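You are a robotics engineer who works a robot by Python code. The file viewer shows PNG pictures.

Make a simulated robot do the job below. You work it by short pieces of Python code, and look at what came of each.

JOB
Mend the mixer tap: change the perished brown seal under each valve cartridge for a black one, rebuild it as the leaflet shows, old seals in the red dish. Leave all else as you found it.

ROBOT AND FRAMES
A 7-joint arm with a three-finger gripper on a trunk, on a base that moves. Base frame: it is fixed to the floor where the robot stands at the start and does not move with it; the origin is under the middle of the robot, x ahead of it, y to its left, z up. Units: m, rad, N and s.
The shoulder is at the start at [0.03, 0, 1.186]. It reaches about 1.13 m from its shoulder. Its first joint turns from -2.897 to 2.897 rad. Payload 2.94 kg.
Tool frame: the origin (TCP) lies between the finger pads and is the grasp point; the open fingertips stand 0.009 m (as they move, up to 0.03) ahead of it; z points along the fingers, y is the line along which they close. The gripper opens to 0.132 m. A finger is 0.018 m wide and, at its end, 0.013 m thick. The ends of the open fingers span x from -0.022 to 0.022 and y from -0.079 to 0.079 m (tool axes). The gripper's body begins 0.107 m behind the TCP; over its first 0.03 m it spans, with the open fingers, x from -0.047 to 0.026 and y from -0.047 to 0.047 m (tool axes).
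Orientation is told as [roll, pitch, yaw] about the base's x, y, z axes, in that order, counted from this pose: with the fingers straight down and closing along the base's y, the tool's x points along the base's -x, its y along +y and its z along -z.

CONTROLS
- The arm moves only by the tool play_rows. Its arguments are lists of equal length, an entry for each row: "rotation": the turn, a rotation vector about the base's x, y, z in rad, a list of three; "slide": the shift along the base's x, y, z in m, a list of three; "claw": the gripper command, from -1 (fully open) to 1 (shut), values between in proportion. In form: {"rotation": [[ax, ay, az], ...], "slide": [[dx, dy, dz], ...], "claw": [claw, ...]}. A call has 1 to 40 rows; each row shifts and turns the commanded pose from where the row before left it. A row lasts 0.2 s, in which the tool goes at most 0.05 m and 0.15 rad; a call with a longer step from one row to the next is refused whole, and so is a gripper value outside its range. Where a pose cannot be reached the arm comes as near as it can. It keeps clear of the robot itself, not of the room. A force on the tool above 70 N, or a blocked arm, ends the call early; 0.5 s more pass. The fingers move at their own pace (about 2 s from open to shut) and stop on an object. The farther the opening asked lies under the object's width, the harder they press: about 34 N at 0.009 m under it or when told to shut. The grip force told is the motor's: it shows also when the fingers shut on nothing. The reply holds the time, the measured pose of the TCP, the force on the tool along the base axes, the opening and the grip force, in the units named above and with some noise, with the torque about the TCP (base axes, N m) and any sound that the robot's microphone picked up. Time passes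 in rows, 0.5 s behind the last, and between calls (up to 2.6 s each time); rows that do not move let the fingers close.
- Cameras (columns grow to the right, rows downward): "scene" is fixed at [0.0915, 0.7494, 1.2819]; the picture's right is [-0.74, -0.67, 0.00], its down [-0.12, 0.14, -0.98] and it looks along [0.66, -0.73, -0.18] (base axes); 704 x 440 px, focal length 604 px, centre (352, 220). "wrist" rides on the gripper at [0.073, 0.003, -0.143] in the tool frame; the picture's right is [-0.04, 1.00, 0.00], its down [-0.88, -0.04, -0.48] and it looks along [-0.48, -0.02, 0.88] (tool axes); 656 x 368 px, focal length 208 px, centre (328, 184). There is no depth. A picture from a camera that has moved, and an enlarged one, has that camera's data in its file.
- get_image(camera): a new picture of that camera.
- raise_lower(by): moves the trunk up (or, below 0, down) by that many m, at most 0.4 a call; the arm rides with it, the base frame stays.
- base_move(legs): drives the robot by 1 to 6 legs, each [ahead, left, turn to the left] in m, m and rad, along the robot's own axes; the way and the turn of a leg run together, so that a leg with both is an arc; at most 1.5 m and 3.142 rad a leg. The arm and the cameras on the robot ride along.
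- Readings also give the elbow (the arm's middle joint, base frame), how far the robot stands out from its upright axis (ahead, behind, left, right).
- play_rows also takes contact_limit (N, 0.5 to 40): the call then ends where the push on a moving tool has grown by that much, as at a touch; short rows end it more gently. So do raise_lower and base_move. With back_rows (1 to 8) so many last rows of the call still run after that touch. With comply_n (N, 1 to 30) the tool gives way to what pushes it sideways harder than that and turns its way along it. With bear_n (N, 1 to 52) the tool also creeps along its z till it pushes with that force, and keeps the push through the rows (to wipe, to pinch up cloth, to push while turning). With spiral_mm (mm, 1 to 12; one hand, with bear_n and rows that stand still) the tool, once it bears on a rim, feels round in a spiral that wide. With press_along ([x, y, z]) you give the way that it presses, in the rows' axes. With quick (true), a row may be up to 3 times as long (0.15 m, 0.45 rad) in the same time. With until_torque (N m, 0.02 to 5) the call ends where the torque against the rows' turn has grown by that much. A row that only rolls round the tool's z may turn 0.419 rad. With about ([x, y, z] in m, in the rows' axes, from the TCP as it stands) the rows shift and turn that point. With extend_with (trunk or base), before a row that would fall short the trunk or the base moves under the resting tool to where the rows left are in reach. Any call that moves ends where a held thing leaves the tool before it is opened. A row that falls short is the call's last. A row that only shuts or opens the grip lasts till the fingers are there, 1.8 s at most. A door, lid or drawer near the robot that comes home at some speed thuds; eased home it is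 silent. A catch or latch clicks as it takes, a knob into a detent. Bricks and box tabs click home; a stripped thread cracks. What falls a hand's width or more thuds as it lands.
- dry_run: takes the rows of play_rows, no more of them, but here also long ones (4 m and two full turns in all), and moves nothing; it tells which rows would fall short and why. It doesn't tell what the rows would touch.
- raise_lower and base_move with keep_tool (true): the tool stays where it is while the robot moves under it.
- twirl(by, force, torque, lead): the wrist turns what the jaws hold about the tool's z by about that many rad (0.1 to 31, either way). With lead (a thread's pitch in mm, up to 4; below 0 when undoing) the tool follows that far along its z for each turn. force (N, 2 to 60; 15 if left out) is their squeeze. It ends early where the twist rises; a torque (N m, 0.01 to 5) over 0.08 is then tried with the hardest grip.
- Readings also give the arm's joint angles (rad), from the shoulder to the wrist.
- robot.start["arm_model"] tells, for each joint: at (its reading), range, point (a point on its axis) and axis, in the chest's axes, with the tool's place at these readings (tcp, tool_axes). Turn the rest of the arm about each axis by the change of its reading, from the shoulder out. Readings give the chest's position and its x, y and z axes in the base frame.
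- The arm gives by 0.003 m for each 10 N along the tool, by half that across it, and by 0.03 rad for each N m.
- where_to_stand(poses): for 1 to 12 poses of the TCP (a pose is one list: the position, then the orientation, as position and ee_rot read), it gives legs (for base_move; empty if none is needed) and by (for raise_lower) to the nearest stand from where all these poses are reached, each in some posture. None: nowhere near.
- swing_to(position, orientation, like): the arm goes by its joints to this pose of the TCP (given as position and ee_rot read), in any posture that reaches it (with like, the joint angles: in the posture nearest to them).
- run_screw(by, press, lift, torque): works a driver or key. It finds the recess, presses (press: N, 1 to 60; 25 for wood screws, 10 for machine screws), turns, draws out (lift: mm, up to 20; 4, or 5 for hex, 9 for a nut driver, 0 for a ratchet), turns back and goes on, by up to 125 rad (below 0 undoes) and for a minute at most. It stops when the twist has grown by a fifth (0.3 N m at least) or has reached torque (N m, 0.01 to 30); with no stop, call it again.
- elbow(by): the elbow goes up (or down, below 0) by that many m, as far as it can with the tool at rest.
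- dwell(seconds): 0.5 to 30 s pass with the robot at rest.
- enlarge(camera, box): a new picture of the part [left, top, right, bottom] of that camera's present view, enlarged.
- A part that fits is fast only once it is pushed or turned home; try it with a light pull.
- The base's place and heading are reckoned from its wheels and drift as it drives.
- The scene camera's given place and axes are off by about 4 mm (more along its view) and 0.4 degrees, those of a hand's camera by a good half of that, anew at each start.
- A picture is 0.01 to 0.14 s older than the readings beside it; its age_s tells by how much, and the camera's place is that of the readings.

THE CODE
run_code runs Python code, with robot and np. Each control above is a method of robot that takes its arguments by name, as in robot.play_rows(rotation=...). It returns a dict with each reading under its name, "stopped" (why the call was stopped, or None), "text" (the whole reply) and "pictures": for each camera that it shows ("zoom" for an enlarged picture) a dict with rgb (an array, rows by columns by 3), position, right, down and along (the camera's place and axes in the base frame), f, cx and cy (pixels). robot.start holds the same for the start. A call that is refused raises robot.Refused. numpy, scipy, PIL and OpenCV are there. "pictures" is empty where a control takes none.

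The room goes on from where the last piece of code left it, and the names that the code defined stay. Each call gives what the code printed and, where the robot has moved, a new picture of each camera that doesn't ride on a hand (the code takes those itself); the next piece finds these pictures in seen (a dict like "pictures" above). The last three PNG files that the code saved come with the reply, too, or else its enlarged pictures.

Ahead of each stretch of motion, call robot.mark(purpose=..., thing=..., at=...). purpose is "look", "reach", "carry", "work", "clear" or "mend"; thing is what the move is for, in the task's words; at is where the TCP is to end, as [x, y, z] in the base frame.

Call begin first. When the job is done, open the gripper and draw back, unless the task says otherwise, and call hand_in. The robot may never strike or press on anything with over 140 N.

Request:
begin()

```text
The code runs in /workdir/runs/start0.
time_s: 0.0
position: [0.408, -0.2861, 1.0535]
ee_rot: [0.001, 0.003, 0.0]
wrist_force: [0.3, 0.7, 0.0]
ft_torque: [-0.05, 0.0, -0.02]
width: 0.1318
finger_force: 0.1
joint angles: [0.649, 0.068, 0.398, 1.904, 0.002, 0.771, -0.649]
elbow: [0.1515, -0.0919, 1.5902]
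trunk travel left (down, up): [-0.25, 0.29]
robot x, y, heading: [-0.0029, 0.0004, 0.005]
stands out: [0.476, 0.283, 0.27, 0.374]
chest position: [0.0038, -0.0006, 1.1853]
chest axes: [[1.0, 0.0, -0.0031], [0.0, 1.0, 0.001], [0.0031, -0.001, 1.0]]
at 0 s; pictures: scene
```

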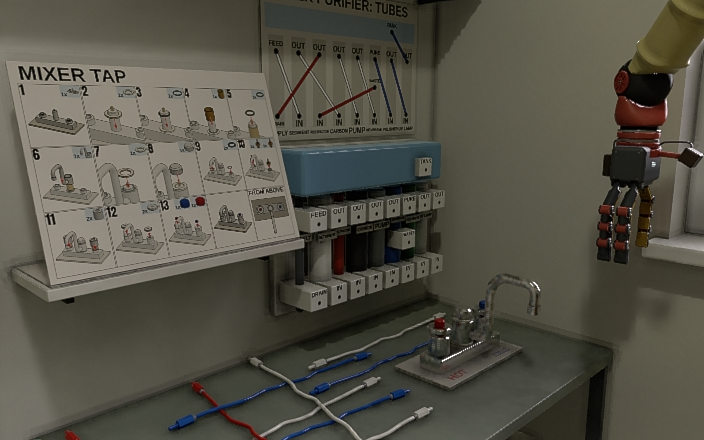

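```python
from PIL import Image
import json
print({k:(v if k not in('pictures',) else None) for k,v in robot.start.items()})
def save(p,name): Image.fromarray(np.asarray(p['rgb']).astype('uint8')).save(name)
r=robot.enlarge(camera='scene',box=[0,55,160,175]); save(r['pictures']['zoom'],'a.png')
r=robot.enlarge(camera='scene',box=[140,55,300,175]); save(r['pictures']['zoom'],'b.png')
r=robot.enlarge(camera='scene',box=[385,260,565,400]); save(r['pictures']['zoom'],'c.png')
print(r['text'])
```

```text
{'stopped': None, 'text': 'time_s: 0.0\nposition: [0.408, -0.2861, 1.0535]\nee_rot: [0.001, 0.003, 0.0]\nwrist_force: [0.3, 0.7, 0.0]\nft_torque: [-0.05, 0.0, -0.02]\nwidth: 0.1318\nfinger_force: 0.1\njoint angles: [0.649, 0.068, 0.398, 1.904, 0.002, 0.771, -0.649]\nelbow: [0.1515, -0.0919, 1.5902]\ntrunk travel left (down, up): [-0.25, 0.29]\nrobot x, y, heading: [-0.0029, 0.0004, 0.005]\nstands out: [0.476, 0.283, 0.27, 0.374]\nchest position: [0.0038, -0.0006, 1.1853]\nchest axes: [[1.0, 0.0, -0.0031], [0.0, 1.0, 0.001], [0.0031, -0.001, 1.0]]', 'time_s': 0.0, 'position': [0.408, -0.2861, 1.0535], 'ee_rot': [0.001, 0.003, 0.0], 'wrist_force': [0.3, 0.7, 0.0], 'ft_torque': [-0.05, 0.0, -0.02], 'width': 0.1318, 'finger_force': 0.1, 'joint angles': [0.649, 0.068, 0.398, 1.904, 0.002, 0.771, -0.649], 'elbow': [0.1515, -0.0919, 1.5902], 'trunk travel left (down, up)': [-0.25, 0.29], 'robot x, y, heading': [-0.0029, 0.0004, 0.005], 'stands out': [0.476, 0.283, 0.27, 0.374], 'chest position': [0.0038, -0.0006, 1.1853], 'chest axes': [[1.0, 0.0, -0.0031], [0.0, 1.0, 0.001], [0.0031, -0.001, 1.0]], 'pictures': None, 'arm_model': {'at': [0.64856, 0.06842, 0.39724, 1.90346, 0.00175, 0.77074, -0.64979], 'range': [[-2.86234, 2.86234], [-1.46608, 2.05949], [-0.45379, 1.65806], [0.03491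, 2.56563], [-2.86234, 2.86234], [-2.00713, 2.00713], [-3.00197, 3.00197]], 'point': [[0.0269, 0.001, -0.1768], [0.0263, 0.0012, 0.0012], [0.0378, -0.0078, 0.2243], [0.1469, -0.0907, 0.4058], [0.2443, -0.1644, 0.3406], [0.401, -0.283, 0.1401], [0.4014, -0.283, 0.0701]], 'axis': [[0.0031, -0.001, -1.0], [0.6041, 0.7969, 0.001], [0.6041, 0.7969, 0.001], [0.6041, 0.7969, 0.001], [0.5583, -0.4223, -0.7141], [0.605, 0.7962, 0.0022], [0.0051, -0.0011, -1.0]], 'slides': [False, False, False, False, False, False, False], 'tcp': [0.4024, -0.2832, -0.1279], 'tool_axes': [[-1.0, -0.0001, -0.0051], [-0.0001, 1.0, -0.0011], [0.0051, -0.0011, -1.0]]}}
3.14 times; it has an f, cx and cy of its own
at 0 s; pictures: a.png, b.png, c.png
```

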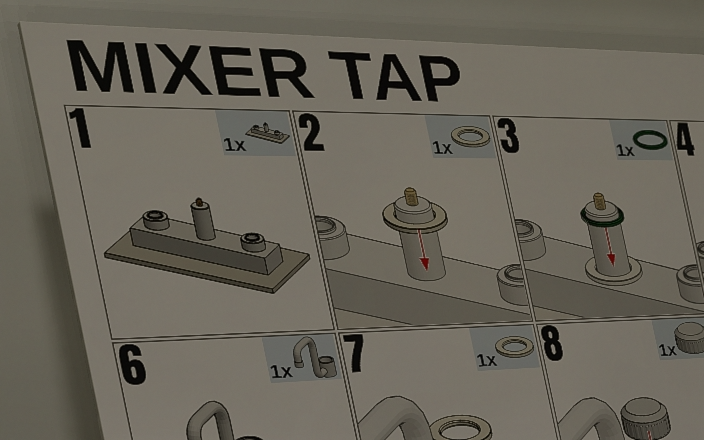

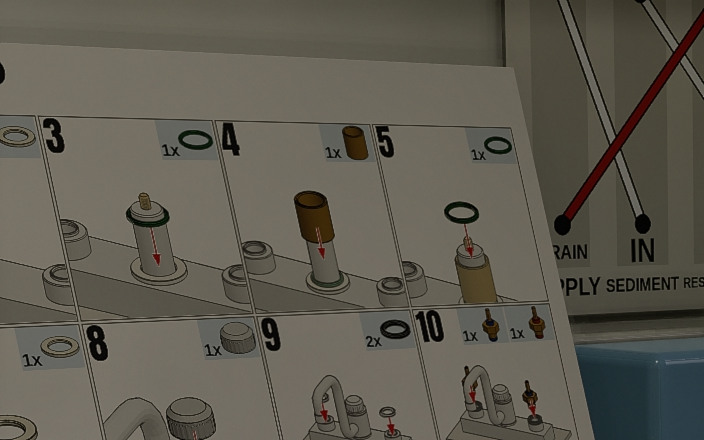

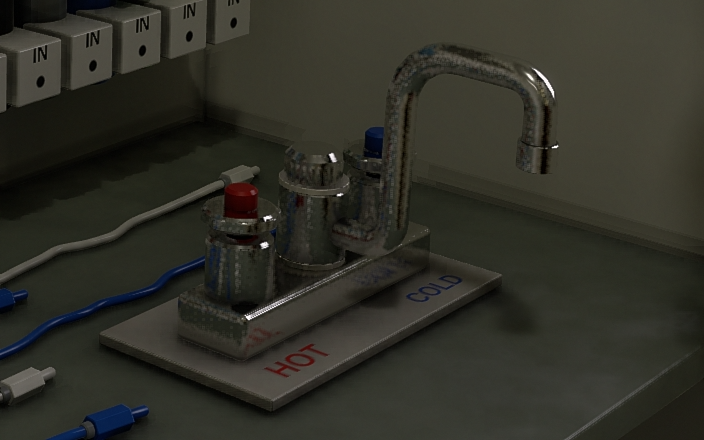

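```python
def bright(p,name,g=1.8):
    a=np.asarray(p['rgb']).astype(float)/255
    a=np.clip(a*g,0,1)**0.9
    Image.fromarray((a*255).astype('uint8')).save(name)
def zoom(cam,box,name,g=1.8):
    r=robot.enlarge(camera=cam,box=box); bright(r['pictures']['zoom'],name,g); return r['pictures']['zoom']
zoom('scene',[185,135,295,204],'a.png')
zoom('scene',[35,195,170,280],'b.png')
zoom('scene',[160,180,300,267],'c.png')
```

```text
at 0 s; pictures: a.png, b.png, c.png
```

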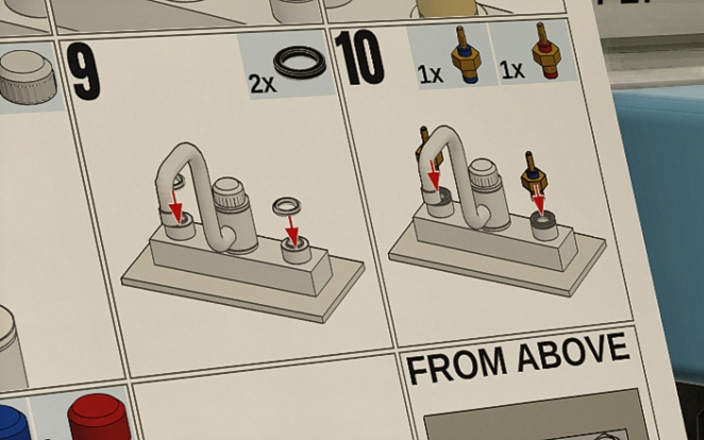

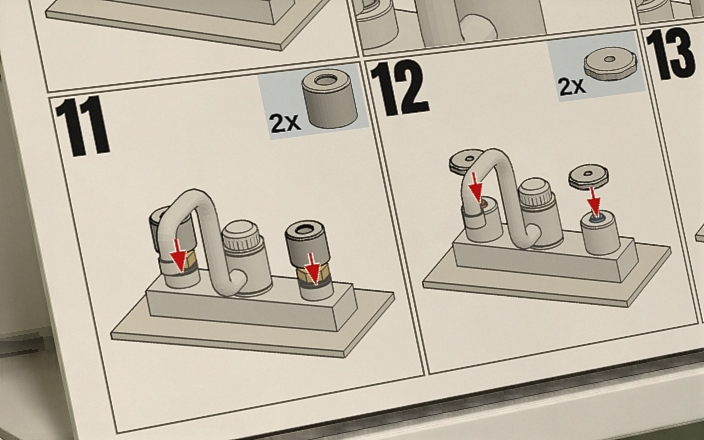

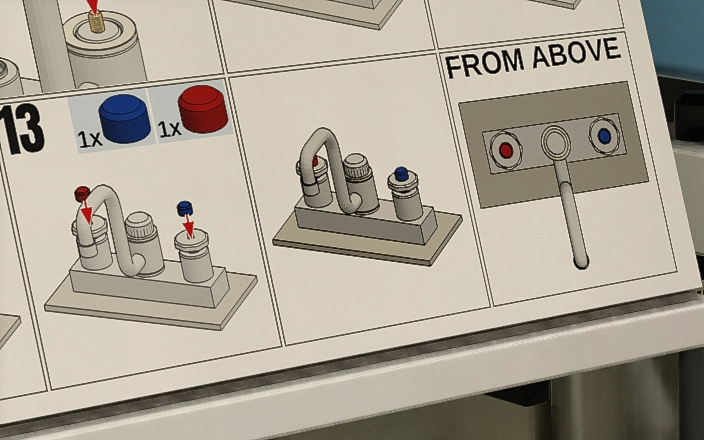

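```python
zoom('scene',[225,135,285,175],'a.png')
zoom('scene',[415,295,505,355],'b.png',2.2)
r=robot.get_image(camera='wrist'); p=r['pictures']['wrist']; 
print({k:v for k,v in p.items() if k!='rgb'})
Image.fromarray(p['rgb']).resize((1312,736),Image.LANCZOS).save('c.png')
```

```text
{'position': array([ 0.3354, -0.2818,  1.1971]), 'right': array([ 0.0445,  0.999 , -0.0012]), 'down': array([ 0.8791, -0.0385,  0.475 ]), 'along': array([ 0.4745, -0.0222, -0.88  ]), 'f': 207.9, 'cx': 328.0, 'cy': 184.0, 'age_s': 0.048}
at 0 s; pictures: a.png, b.png, c.png
```

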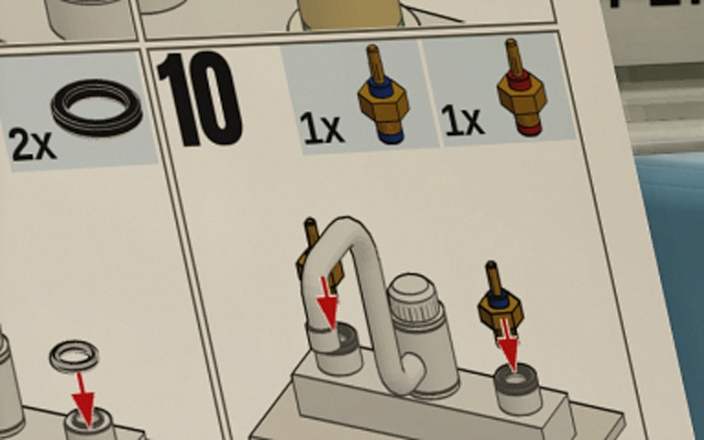

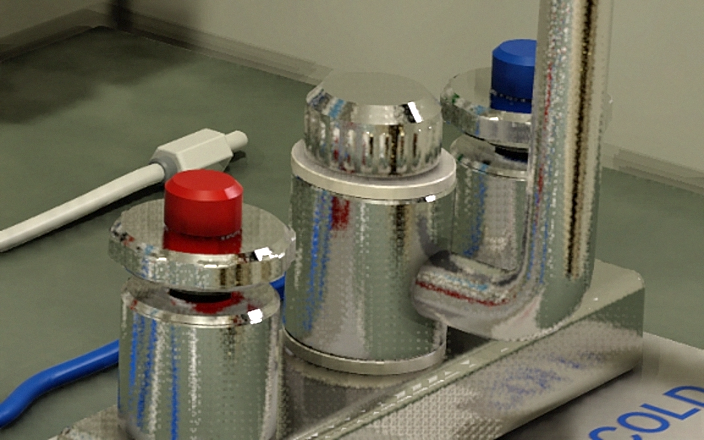

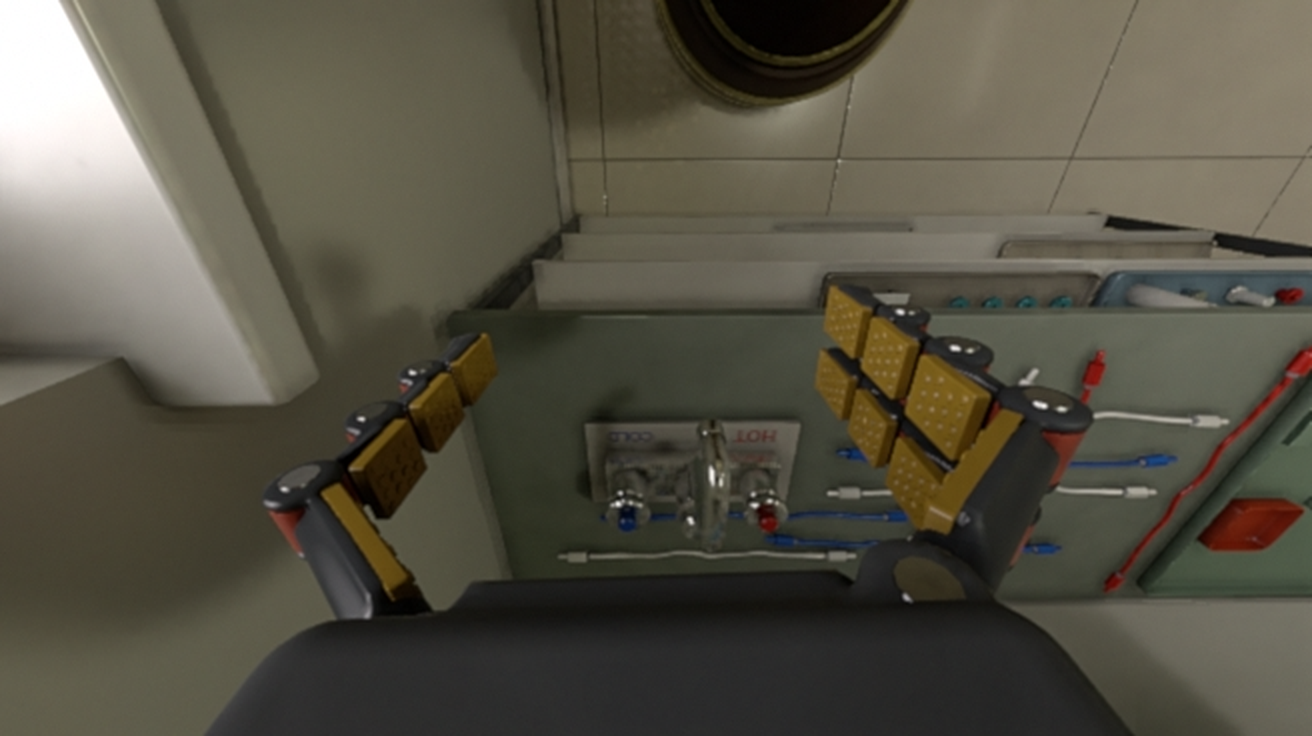

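```python
W0=r['pictures']['wrist']
zoom('wrist',[540,160,656,310],'a.png',1.5)
zoom('wrist',[280,195,420,290],'b.png',1.5)
zoom('wrist',[400,110,656,200],'c.png',1.5)
```

```text
at 0 s; pictures: a.png, b.png, c.png
```

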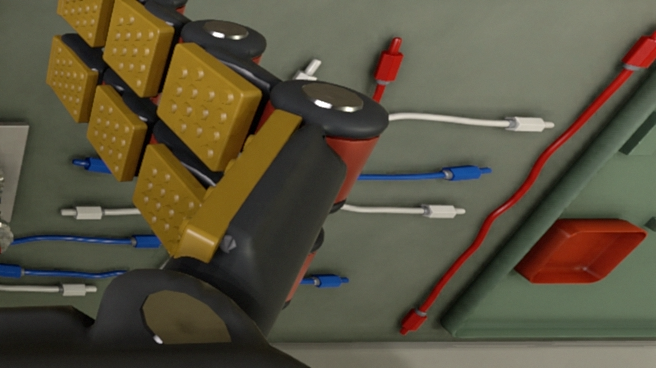

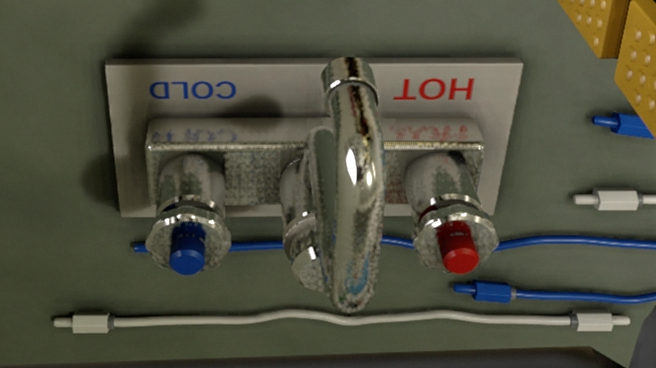

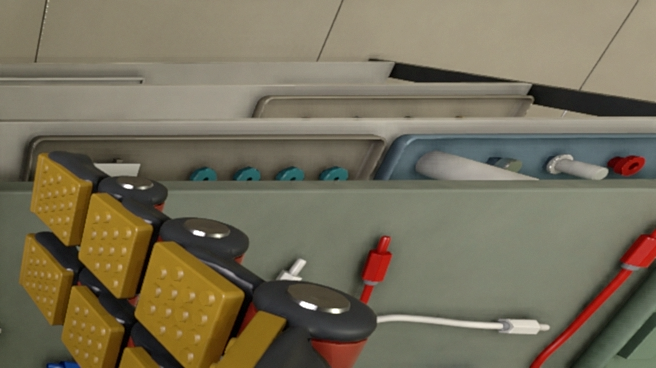

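```python
zoom('scene',[0,300,352,440],'a.png',2)
zoom('scene',[330,260,630,440],'b.png',2)
zoom('scene',[560,100,704,280],'c.png',2)
```

```text
at 0 s; pictures: a.png, b.png, c.png
```

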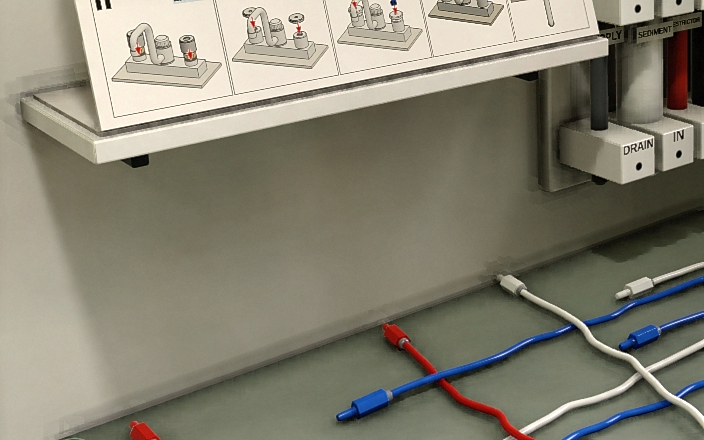

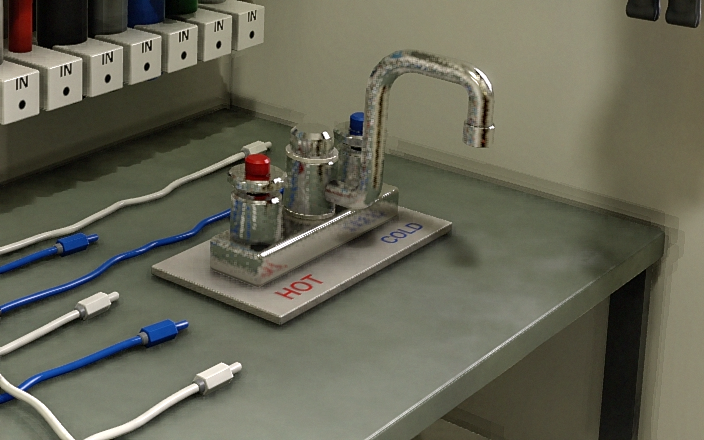

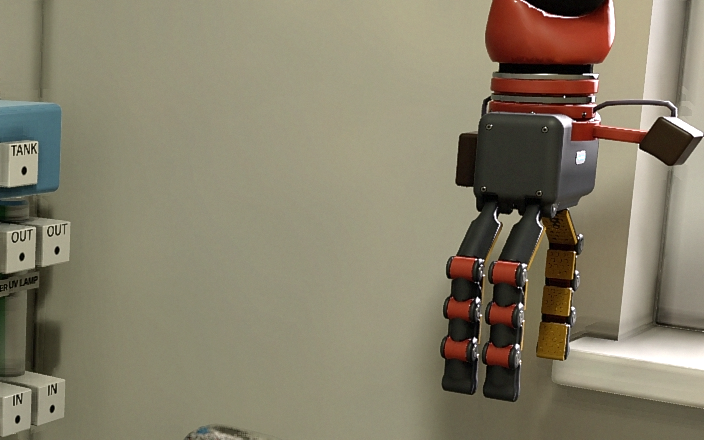

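```python
S0=robot.get_image(camera='scene')['pictures']['scene']
print({k:v for k,v in S0.items() if k!='rgb'})
def ray(p,u,v):
    d=np.array(p['along'])+np.array(p['right'])*(u-p['cx'])/p['f']+np.array(p['down'])*(v-p['cy'])/p['f']
    return np.array(p['position'],float),d/np.linalg.norm(d)
def tri(*obs):
    A=np.zeros((3,3));b=np.zeros(3);rs=[]
    for p,u,v in obs:
        o,d=ray(p,u,v);M=np.eye(3)-np.outer(d,d);A+=M;b+=M@o;rs.append((o,M))
    x=np.linalg.solve(A,b)
    return x.round(4),[round(float(np.linalg.norm(M@(x-o))),4) for o,M in rs]
def onz(p,u,v,z):
    o,d=ray(p,u,v);return (o+d*(z-o[2])/d[2]).round(4)
def proj(p,X):
    d=np.array(X)-np.array(p['position']);z=d@np.array(p['along'])
    return np.array([p['cx']+p['f']*(d@np.array(p['right']))/z,p['cy']+p['f']*(d@np.array(p['down']))/z])
Sz=zoom('scene',[385,260,565,400],'a.png',2)
Wz=zoom('wrist',[280,195,420,290],'b.png',1.5)
print({k:v for k,v in Sz.items() if k!='rgb'})
print('red top',tri((Sz,241,189),(Wz,460,259)))
print('blue top',tri((Sz,377,131),(Wz,186,260)))
print('plate front-left',tri((Sz,273,402),(Wz,522,62)))
print('plate front-right',tri((Sz,502,274),(Wz,106,63)))
print('plate back-left',tri((Sz,99,335),(Wz,497,217)))
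print('table corner',tri((S0,613,350),(W0,225,158)))
```

```text
{'position': array([0.0915, 0.7494, 1.2819]), 'right': array([-0.7403, -0.6723,  0.    ]), 'down': array([-0.124 ,  0.1365, -0.9829]), 'along': array([ 0.6608, -0.7276, -0.1844]), 'f': 604.4, 'cx': 352.0, 'cy': 220.0, 'age_s': 0.027}
{'position': array([0.0915, 0.7494, 1.2819]), 'right': array([-0.7403, -0.6723,  0.    ]), 'down': array([-0.124 ,  0.1365, -0.9829]), 'along': array([ 0.6608, -0.7276, -0.1844]), 'f': 1899.7, 'cx': -34.6, 'cy': -125.7, 'age_s': 0.027}
red top (array([ 0.7053, -0.1764,  0.8804]), [0.0014, 0.0014])
blue top (array([ 0.7009, -0.3303,  0.8798]), [0.002, 0.002])
plate front-left (array([ 0.6421, -0.1201,  0.7832]), [0.0011, 0.0011])
plate front-right (array([ 0.6317, -0.3814,  0.7835]), [0.0014, 0.0014])
plate back-left (array([ 0.7723, -0.1229,  0.785 ]), [0.0004, 0.0004])
table corner (array([ 0.4905, -0.5109,  0.777 ]), [0.0018, 0.0018])
at 0 s; pictures: a.png, b.png
```

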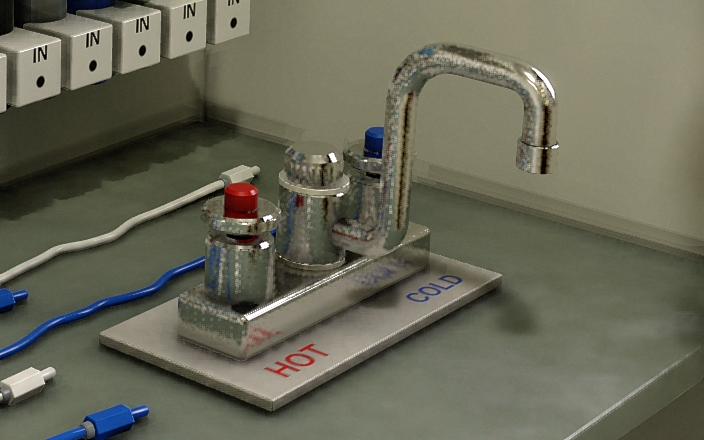

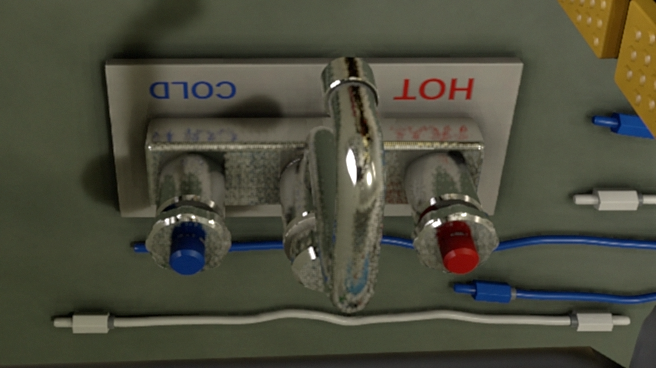

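```python
ZT=0.777
for n,(u,v) in dict(dishc=(626,262),dish1=(600,269),dish2=(651,254),dish3=(616,250),dish4=(632,275),traycorner=(571,294),tray2=(656,190),tablefront=(656,155),tableback=(600,299),redend=(556,292),redend2=(653,177)).items():
    print(n,onz(W0,u,v,ZT+0.01))
print('spout mouth',tri((Sz,537,170),(Wz,348,66)))
print('spout top',tri((Sz,440,45),(Wz,350,300)))
print('nut top',tri((Sz,313,152),(Wz,315,265)))
print('white tube end',tri((Sz,259,170),(Wz,55,322)))
Wr=zoom('wrist',[590,180,656,300],'a.png',1.6)
Wr2=zoom('wrist',[596,130,656,165],'b.png',1.6)
Wr3=zoom('wrist',[420,125,550,165],'c.png',1.6)
```

```text
dishc [0.8414 0.5316 0.787 ]
dish1 [0.8677 0.4754 0.787 ]
dish2 [0.8124 0.5799 0.787 ]
dish3 [0.7928 0.4754 0.787 ]
dish4 [0.898  0.5835 0.787 ]
traycorner [0.9808 0.4505 0.787 ]
tray2 [0.6047 0.4517 0.787 ]
tablefront [0.518  0.3926 0.787 ]
tableback [1.0107 0.5555 0.787 ]
redend [0.9687 0.399  0.787 ]
redend2 [0.5704 0.422  0.787 ]
spout mouth (array([ 0.5479, -0.2452,  0.9113]), [0.0023, 0.0023])
spout top (array([ 0.6176, -0.2506,  0.9731]), [0.0, 0.0])
nut top (array([ 0.7051, -0.2578,  0.8826]), [0.0021, 0.0021])
white tube end (array([ 0.8732, -0.4519,  0.7819]), [0.0004, 0.0004])
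at 0 s; pictures: a.png, b.png, c.png
```

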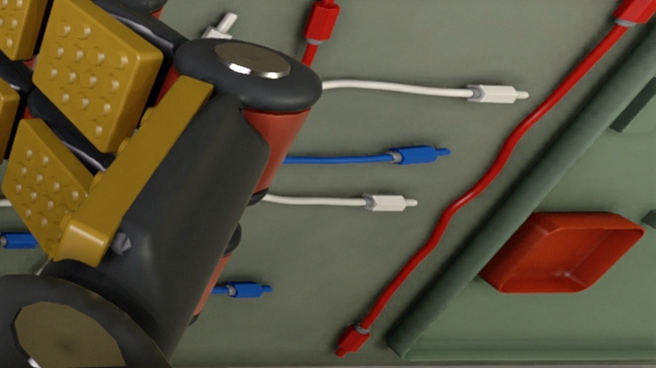

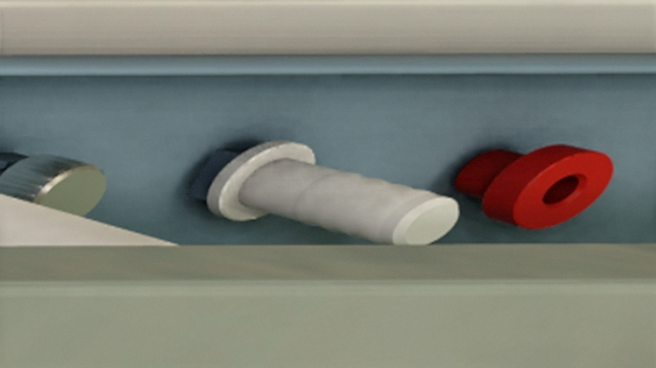

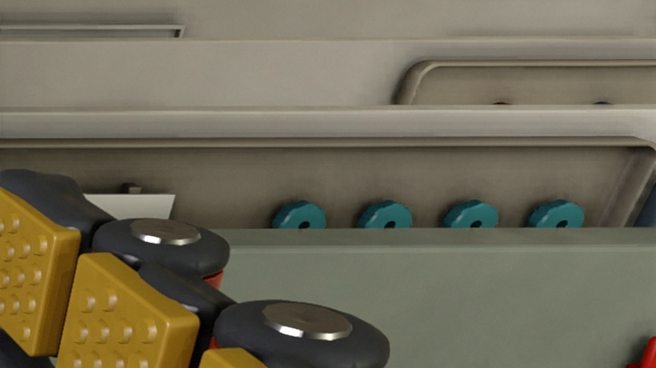

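```python
zoom('scene',[85,138,200,210],'a.png')
zoom('scene',[160,192,220,252],'b.png')
zoom('scene',[232,138,280,190],'c.png')
```

```text
at 0 s; pictures: a.png, b.png, c.png
```

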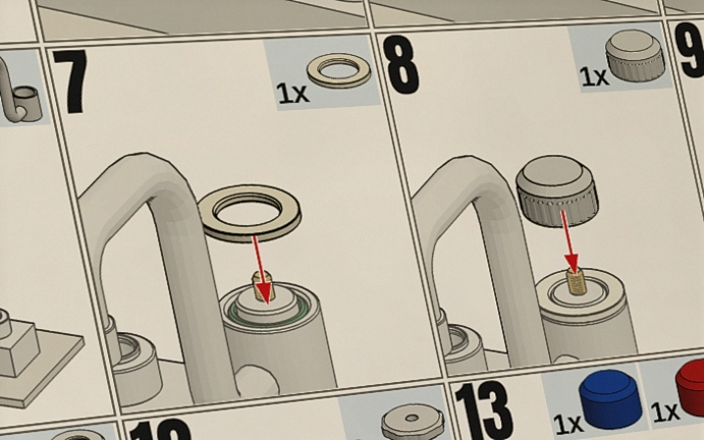

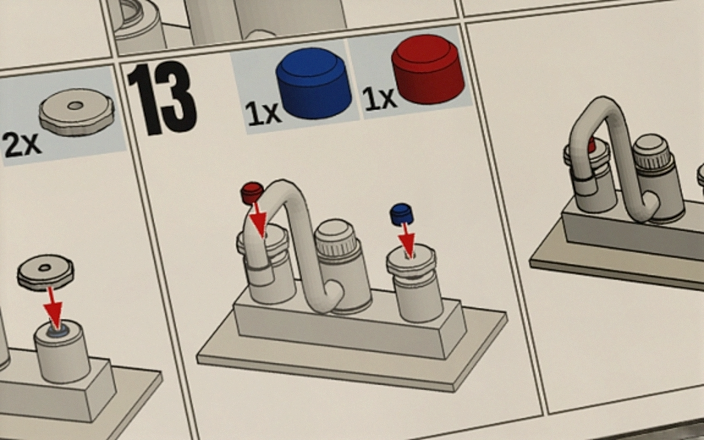

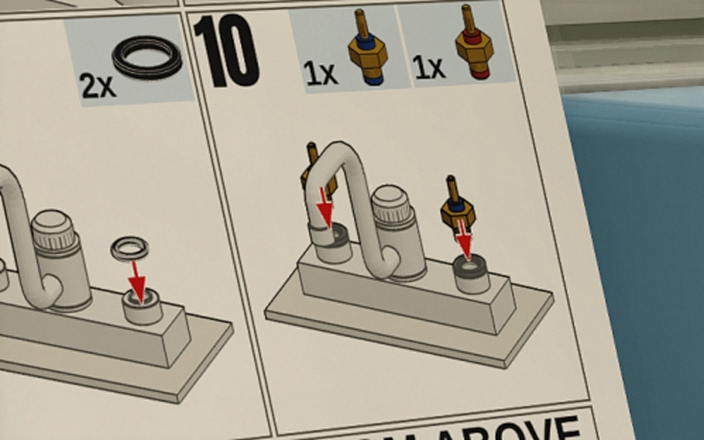

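```python
print('leg floor',onz(W0,288,108,0.0), 'low shelf', onz(W0,290,108,0.1), onz(W0,281,117,0.3), onz(W0,267,130,0.55))
print('front edge',onz(W0,300,156,ZT),onz(W0,600,155,ZT))
print('base rim',onz(W0,385,54,0.1),onz(W0,385,54,0.0))
def onx(p,u,v,x):
    o,d=ray(p,u,v);return (o+d*(x-o[0])/d[0]).round(4)
print('back corner',onz(S0,440,303,ZT), 'back edge',onz(S0,200,378,ZT),onz(S0,60,432,ZT))
for n,(u,v) in dict(shelfL_wall=(12,268),shelf_frontL=(48,290),shelf_frontR=(303,242),pur_low=(310,312),pur_low2=(442,270)).items():
    print(n,[onx(S0,u,v,x) for x in (0.85,0.9,0.95,1.0)])
poses=[[0.70,-0.33,0.82,0,0,0],[0.70,-0.176,0.82,0,0,0],[0.82,0.51,0.83,0,0,0],[0.7,0.65,0.81,0,0,0],[0.57,-0.42,0.8,0,0,0]]
print(robot.where_to_stand(poses=poses))
```

```text
leg floor [ 0.4997 -0.5095  0.    ] low shelf [ 0.4864 -0.4804  0.1   ] [ 0.4927 -0.4865  0.3   ] [ 0.4858 -0.4788  0.55  ]
front edge [ 0.4912 -0.3493  0.777 ] [0.5172 0.29   0.777 ]
base rim [ 0.2767 -0.0248  0.1   ] [ 0.2713 -0.0014  0.    ]
back corner [ 0.9388 -0.526   0.777 ] back edge [1.0234 0.1513 0.777 ] [1.0218 0.4108 0.777 ]
shelfL_wall [array([0.85  , 0.5088, 1.0954]), array([0.9   , 0.493 , 1.0831]), array([0.95  , 0.4771, 1.0708]), array([1.    , 0.4612, 1.0585])]
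shelf_frontL [array([0.85  , 0.4712, 1.0599]), array([0.9   , 0.4529, 1.0452]), array([0.95  , 0.4345, 1.0306]), array([1.    , 0.4162, 1.0159])]
shelf_frontR [array([0.85  , 0.0419, 1.0488]), array([ 0.9   , -0.0047,  1.0334]), array([ 0.95  , -0.0514,  1.018 ]), array([ 1.    , -0.098 ,  1.0026])]
pur_low [array([0.85  , 0.0273, 0.9165]), array([ 0.9   , -0.0203,  0.8924]), array([ 0.95  , -0.0679,  0.8683]), array([ 1.    , -0.1155,  0.8443])]
pur_low2 [array([ 0.85  , -0.3967,  0.9089]), array([ 0.9   , -0.4723,  0.8843]), array([ 0.95  , -0.5478,  0.8597]), array([ 1.    , -0.6234,  0.8351])]
{'stopped': None, 'text': 'legs: [[0.225, 0.15, 0.0]]\nby: 0.0', 'legs': [[0.225, 0.15, 0.0]], 'by': 0.0, 'pictures': {}}
at 0 s; pictures: scene
```

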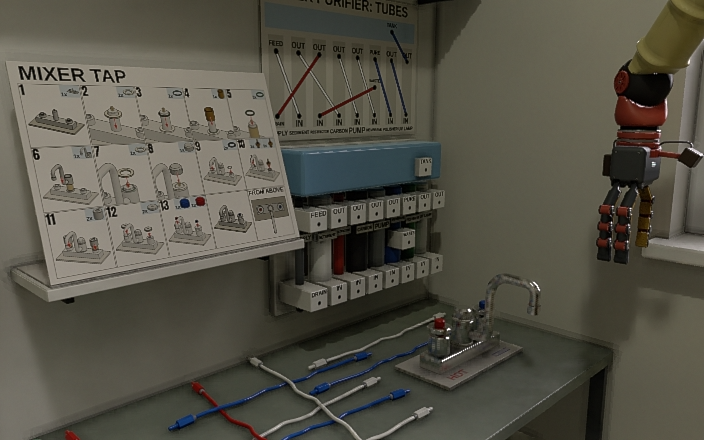

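```python
from scipy.spatial.transform import Rotation as Rot
LAST=robot.start
def show(r,keys=('time_s','position','ee_rot','wrist_force','ft_torque','width','finger_force')):
    print({k:r.get(k) for k in keys}, 'STOP:',r.get('stopped'))
    extra=[l for l in r['text'].split('\n') if not any(l.startswith(k) for k in ('time_s','position','ee_rot','wrist_force','ft_torque','width','finger_force','joint angles','elbow','trunk travel','robot x','stands out','chest'))]
    if extra: print('   ',extra)
def wrist(name=None,g=1.4,scale=2):
    p=robot.get_image(camera='wrist')['pictures']['wrist']
    if name:
        a=np.clip(np.asarray(p['rgb']).astype(float)/255*g,0,1)**0.9
        Image.fromarray((a*255).astype('uint8')).resize((656*scale,368*scale),Image.LANCZOS).save(name)
    return p
robot.mark(purpose='reach',thing='mixer tap (stand that reaches tap and red dish)',at=[0.646,-0.006,1.054])
LAST=robot.base_move(legs=[[0.203,0.146,0.25]])
print(LAST['text'])
W1=wrist('a.png')
```

```text
time_s: 2.6
position: [0.6558, -0.0029, 1.0534]
ee_rot: [0.002, 0.003, 0.253]
wrist_force: [0.5, -0.3, 0.3]
ft_torque: [-0.02, -0.01, 0.01]
width: 0.1318
finger_force: 0.0
joint angles: [0.648, 0.07, 0.396, 1.902, 0.002, 0.773, -0.649]
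elbow: [0.3598, 0.1187, 1.5926]
trunk travel left (down, up): [-0.25, 0.29]
robot x, y, heading: [0.1879, 0.1682, 0.25]
stands out: [0.477, 0.275, 0.27, 0.374]
chest position: [0.1899, 0.1704, 1.1865]
chest axes: [[0.968, 0.2511, -0.0034], [-0.251, 0.968, 0.001], [0.0036, -0.0001, 1.0]]
at 3 s; pictures: scene, a.png
```

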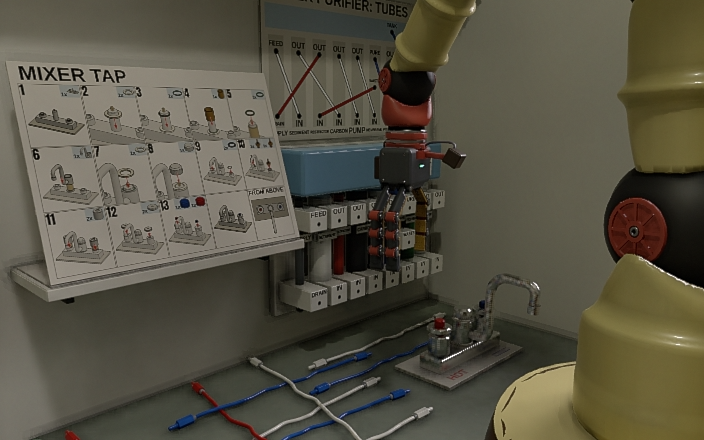

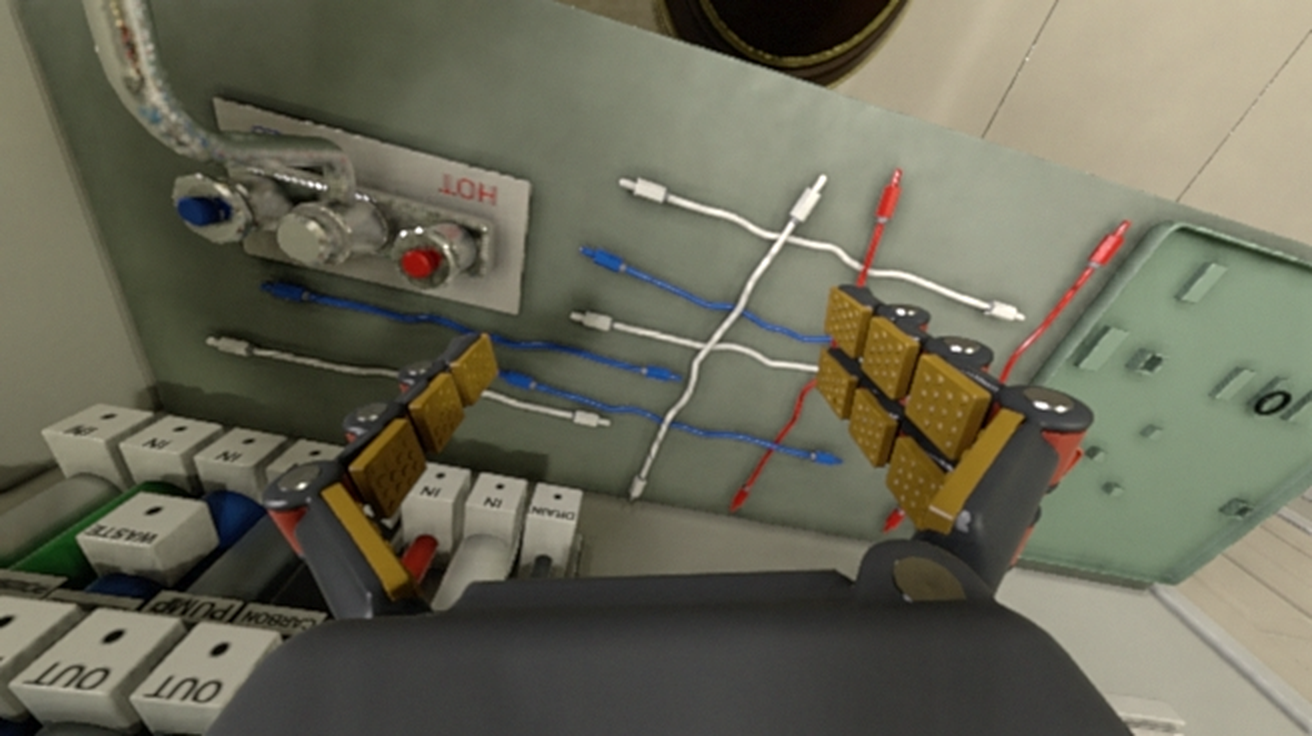

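```python
Wa=zoom('wrist',[520,105,656,205],'a.png',1.3)
Wb=zoom('wrist',[520,195,656,300],'b.png',1.3)
Wc=zoom('wrist',[80,45,275,165],'c.png',1.3)
```

```text
at 3 s; pictures: a.png, b.png, c.png
```

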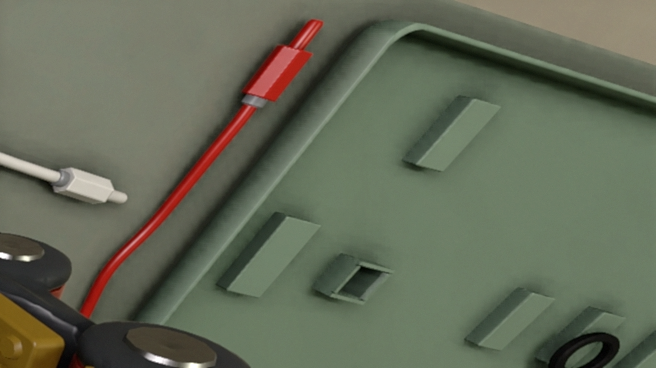

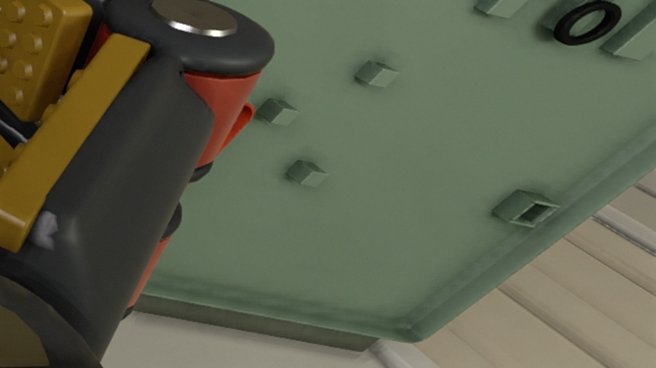

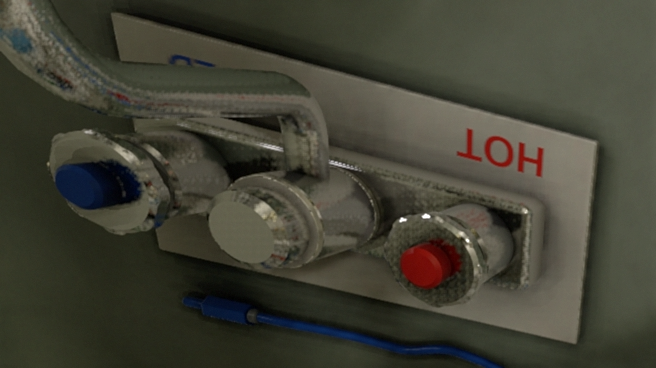

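```python
for n,(u,v) in dict(rib1=(460,135),rib2=(278,257),sock1=(365,282),rib3=(520,320),seal=(585,355),traycorner=(400,25)).items(): print(n,onz(Wa,u,v,0.795))
for n,(u,v) in dict(post1=(385,77),post2=(285,113),post3=(314,178),sock2=(535,213),seal=(587,22),rib5=(640,40),corner=(418,340),dishcorner=(252,108)).items(): print(n,onz(Wb,u,v,0.795))
print('red',tri((Wz,460,259),(Wc,421,267)),tri((Sz,241,189),(Wc,421,267)), onz(Wc,421,267,0.880))
print('blue',tri((Wz,186,260),(Wc,72,186)),tri((Sz,377,131),(Wc,72,186)),onz(Wc,72,186,0.880))
print('plate FL',tri((Sz,273,402),(Wc,597,142)),onz(Wc,597,142,0.784),'BL',tri((Sz,99,335),(Wc,577,343)),onz(Wc,577,343,0.784))
print('nut',onz(Wc,240,228,0.885))
print('purifier',tri((S0,317,303),(W1,278,249)), onx(W1,278,249,0.9))
S1=robot.get_image(camera='scene')['pictures']['scene']
Sg=zoom('scene',[350,170,470,280],'a.png',2)
print(proj(Sg,LAST['position']))
zoom('wrist',[600,170,656,230],'b.png',1.3)
```

```text
rib1 [0.5883 0.54   0.795 ]
rib2 [0.6723 0.496  0.795 ]
sock1 [0.6758 0.5583 0.795 ]
rib3 [0.6784 0.6708 0.795 ]
seal [0.6912 0.7323 0.795 ]
traycorner [0.5466 0.4639 0.795 ]
post1 [0.7573 0.6358 0.795 ]
post2 [0.7993 0.591  0.795 ]
post3 [0.8488 0.6559 0.795 ]
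sock2 [0.8447 0.8487 0.795 ]
seal [0.691 0.731 0.795]
rib5 [0.6954 0.7783 0.795 ]
corner [0.9953 0.8823 0.795 ]
dishcorner [0.8002 0.5651 0.795 ]
red (array([ 0.6993, -0.1784,  0.8843]), [0.0006, 0.0006]) (array([ 0.7038, -0.1788,  0.881 ]), [0.0033, 0.0033]) [ 0.7013 -0.181   0.88  ]
blue (array([ 0.6924, -0.3303,  0.8869]), [0.0019, 0.0019]) (array([ 0.6987, -0.3331,  0.8825]), [0.0048, 0.0048]) [ 0.6963 -0.3396  0.88  ]
plate FL (array([ 0.6405, -0.1219,  0.7839]), [0.0031, 0.0031]) [ 0.6379 -0.1236  0.784 ] BL (array([ 0.7719, -0.1274,  0.7824]), [0.0029, 0.0029]) [ 0.7686 -0.1282  0.784 ]
nut [ 0.6983 -0.2619  0.885 ]
purifier (array([ 0.9067, -0.049 ,  0.8998]), [0.003, 0.003]) [ 0.9    -0.0496  0.9022]
[341.12960048 330.46319834]
at 3 s; pictures: a.png, b.png
```

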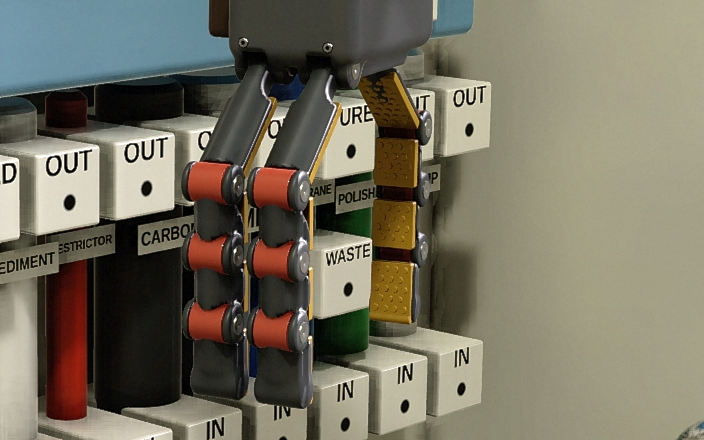

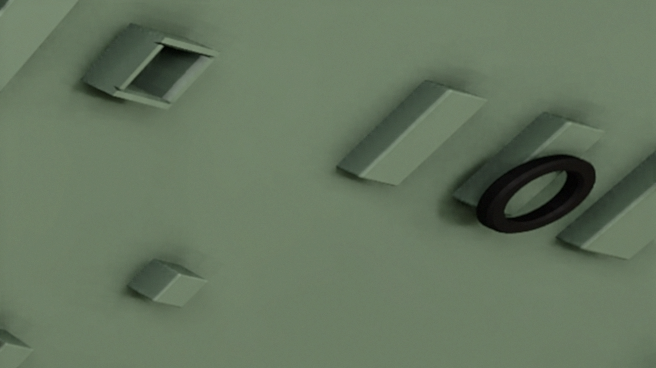

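```python
R0=np.diag([-1.,1.,-1.])
def claw_of(w): return float(np.clip(1-w/0.066,-1,1))
CLAW=-1.0
def cur():
    return np.array(LAST['position'],float),Rot.from_euler('xyz',LAST['ee_rot'])
def plan(wps,yaw=None,w=None,v=0.2,wv=0.65,rnd=0.03,yaw_span=(0,1),w_span=(0,1),hold=0,nmin=2,tilt=(0,0)):
    """smooth path through waypoints; yaw and opening change on the way"""
    p0,R=cur(); e=np.array(LAST['ee_rot'],float)
    P=[p0]+[np.array(x,float) for x in wps]
    pts=[P[0]]
    for i in range(1,len(P)-1):
        a,b,c=P[i-1],P[i],P[i+1]
        la,lc=np.linalg.norm(b-a),np.linalg.norm(c-b)
        ra,rc=min(rnd,la*0.5),min(rnd,lc*0.5)
        s=b+(a-b)/max(la,1e-9)*ra; t=b+(c-b)/max(lc,1e-9)*rc
        for u in np.linspace(0,1,12): pts.append((1-u)**2*s+2*u*(1-u)*b+u*u*t)
    pts.append(P[-1]); pts=np.array(pts)
    L=np.r_[0,np.cumsum(np.linalg.norm(np.diff(pts,axis=0),axis=1))]
    y1=e[2] if yaw is None else yaw
    dy=y1-e[2]
    c1=CLAW if w is None else claw_of(w)
    n=nmin
    while True:
        t=np.linspace(0,1,n+1); a=min(0.4,2.5/n)
        vel=np.minimum(1,np.minimum((t[1:]-0.5/n)/a,(1-t[1:]+0.5/n)/a)); s=np.r_[0,np.cumsum(vel)]; s/=s[-1]
        X=np.array([np.interp(s*L[-1],L,pts[:,k]) for k in range(3)]).T
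        fy=np.clip((s-yaw_span[0])/(yaw_span[1]-yaw_span[0]),0,1)
        E=np.c_[e[0]+(tilt[0]-e[0])*s,e[1]+(tilt[1]-e[1])*s,e[2]+dy*fy]
        Rs=Rot.from_euler('xyz',E)
        rv=(Rs[1:]*Rs[:-1].inv()).as_rotvec(); sl=np.diff(X,axis=0)
        if np.linalg.norm(sl,axis=1).max()<=min(0.049,v*0.2) and np.linalg.norm(rv,axis=1).max()<=min(0.148,wv*0.2): break
        n+=1
    fw=np.clip((s[1:]-w_span[0])/(w_span[1]-w_span[0]),0,1)
    cl=CLAW+(c1-CLAW)*fw
    rot=rv.tolist()+[[0,0,0]]*hold; sl=sl.tolist()+[[0,0,0]]*hold; cl=cl.tolist()+[c1]*hold
    return dict(rotation=rot,slide=sl,claw=cl)
def play(rows,quiet=False,**kw):
    global LAST,CLAW
    n=len(rows['claw'])
    for i in range(0,n,40):
        part={k:v[i:i+40] for k,v in rows.items()}
        LAST=robot.play_rows(**part,**kw); CLAW=part['claw'][-1]
        if LAST.get('stopped'): break
    if not quiet: show(LAST)
    return LAST
def go(wps,quiet=False,kw={},**k): return play(plan(wps,**k),quiet=quiet,**kw)
def grip(w,n=1,quiet=False):
    c=claw_of(w); return play(dict(rotation=[[0,0,0]]*n,slide=[[0,0,0]]*n,claw=[c]*n),quiet=quiet)
rows=plan([[0.701,-0.181,1.01],[0.701,-0.181,0.945]],yaw=-np.pi/2,w=0.045,yaw_span=(0,0.95),w_span=(0,0.6),rnd=0.06)
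print(len(rows['claw']), robot.dry_run(**rows)['text'])
robot.mark(purpose='reach',thing='red cap of the hot valve',at=[0.701,-0.181,0.895])
play(rows)
print(LAST['text'])
W2=wrist('a.png')
S2=zoom('scene',[400,250,500,370],'b.png',2)
```

```text
18 every row is in reach
{'time_s': 7.3, 'position': [0.6974, -0.1803, 0.9465], 'ee_rot': [0.003, -0.001, -1.572], 'wrist_force': [0.3, 0.7, 0.2], 'ft_torque': [0.02, -0.01, 0.0], 'width': 0.0444, 'finger_force': 0.1} STOP: None
    ["joints allow a turn about the tool's z of: [2.094, -3.84]"]
time_s: 7.3
position: [0.6974, -0.1803, 0.9465]
ee_rot: [0.003, -0.001, -1.572]
wrist_force: [0.3, 0.7, 0.2]
ft_torque: [0.02, -0.01, 0.0]
width: 0.0444
finger_force: 0.1
joint angles: [0.895, 0.443, 0.417, 1.567, 0.003, 0.707, 0.927]
elbow: [0.4513, -0.0, 1.5035]
joints allow a turn about the tool's z of: [2.094, -3.84]
trunk travel left (down, up): [-0.25, 0.29]
robot x, y, heading: [0.1878, 0.168, 0.25]
stands out: [0.471, 0.275, 0.27, 0.534]
chest position: [0.1915, 0.1662, 1.1848]
chest axes: [[0.968, 0.2509, -0.0034], [-0.2509, 0.968, 0.0027], [0.004, -0.0017, 1.0]]
at 7 s; pictures: scene, a.png, b.png
```

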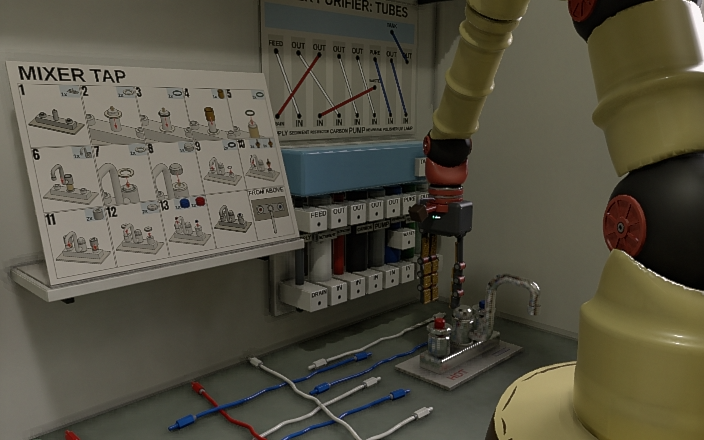

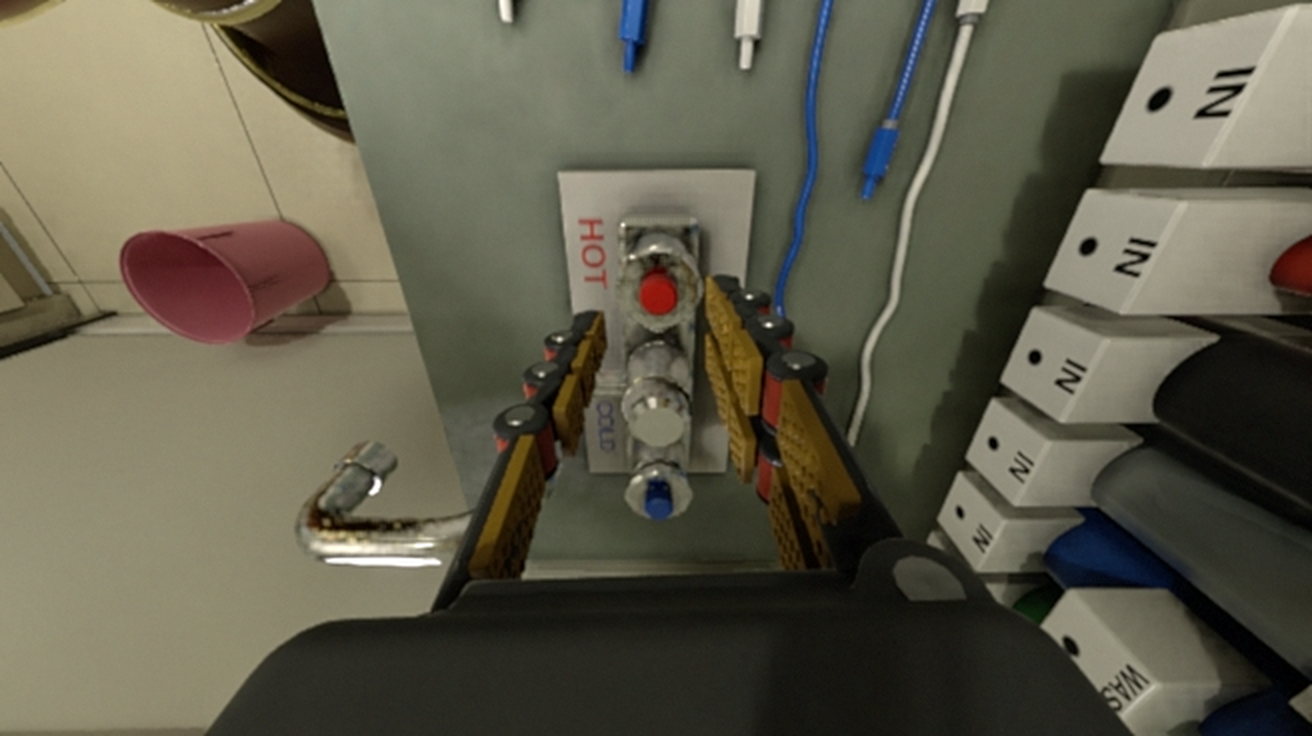

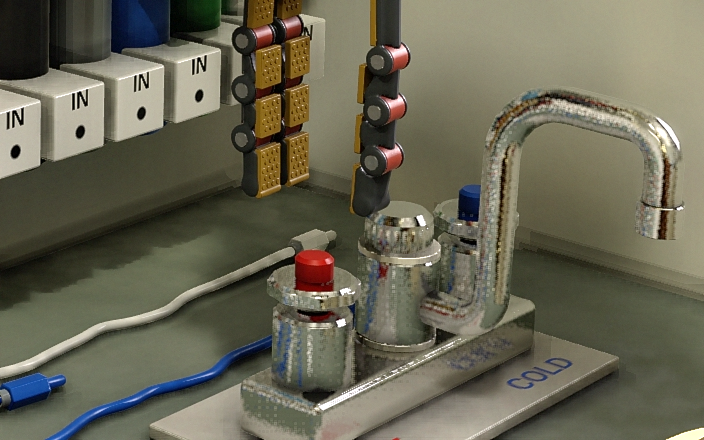

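```python
W2z=zoom('wrist',[274,115,384,177],'a.png',1.4)
S2z=zoom('scene',[410,280,490,360],'b.png',2)
r=robot.get_image(camera='wrist'); print(r.keys()); print(r['text'])
print({k:v for k,v in W2z.items() if k!='rgb'})
W2y=zoom('wrist',[274,185,384,265],'c.png',1.4)
```

```text
dict_keys(['stopped', 'text', 'taken', 'pictures'])
taken
{'position': array([ 0.6988, -0.1076,  1.092 ]), 'right': array([ 0.999 , -0.0443,  0.0032]), 'down': array([-0.0404, -0.8778,  0.4773]), 'along': array([-0.0183, -0.4769, -0.8787]), 'f': 1234.3, 'cx': 322.1, 'cy': 409.5, 'age_s': 0.025}
at 7 s; pictures: a.png, b.png, c.png
```

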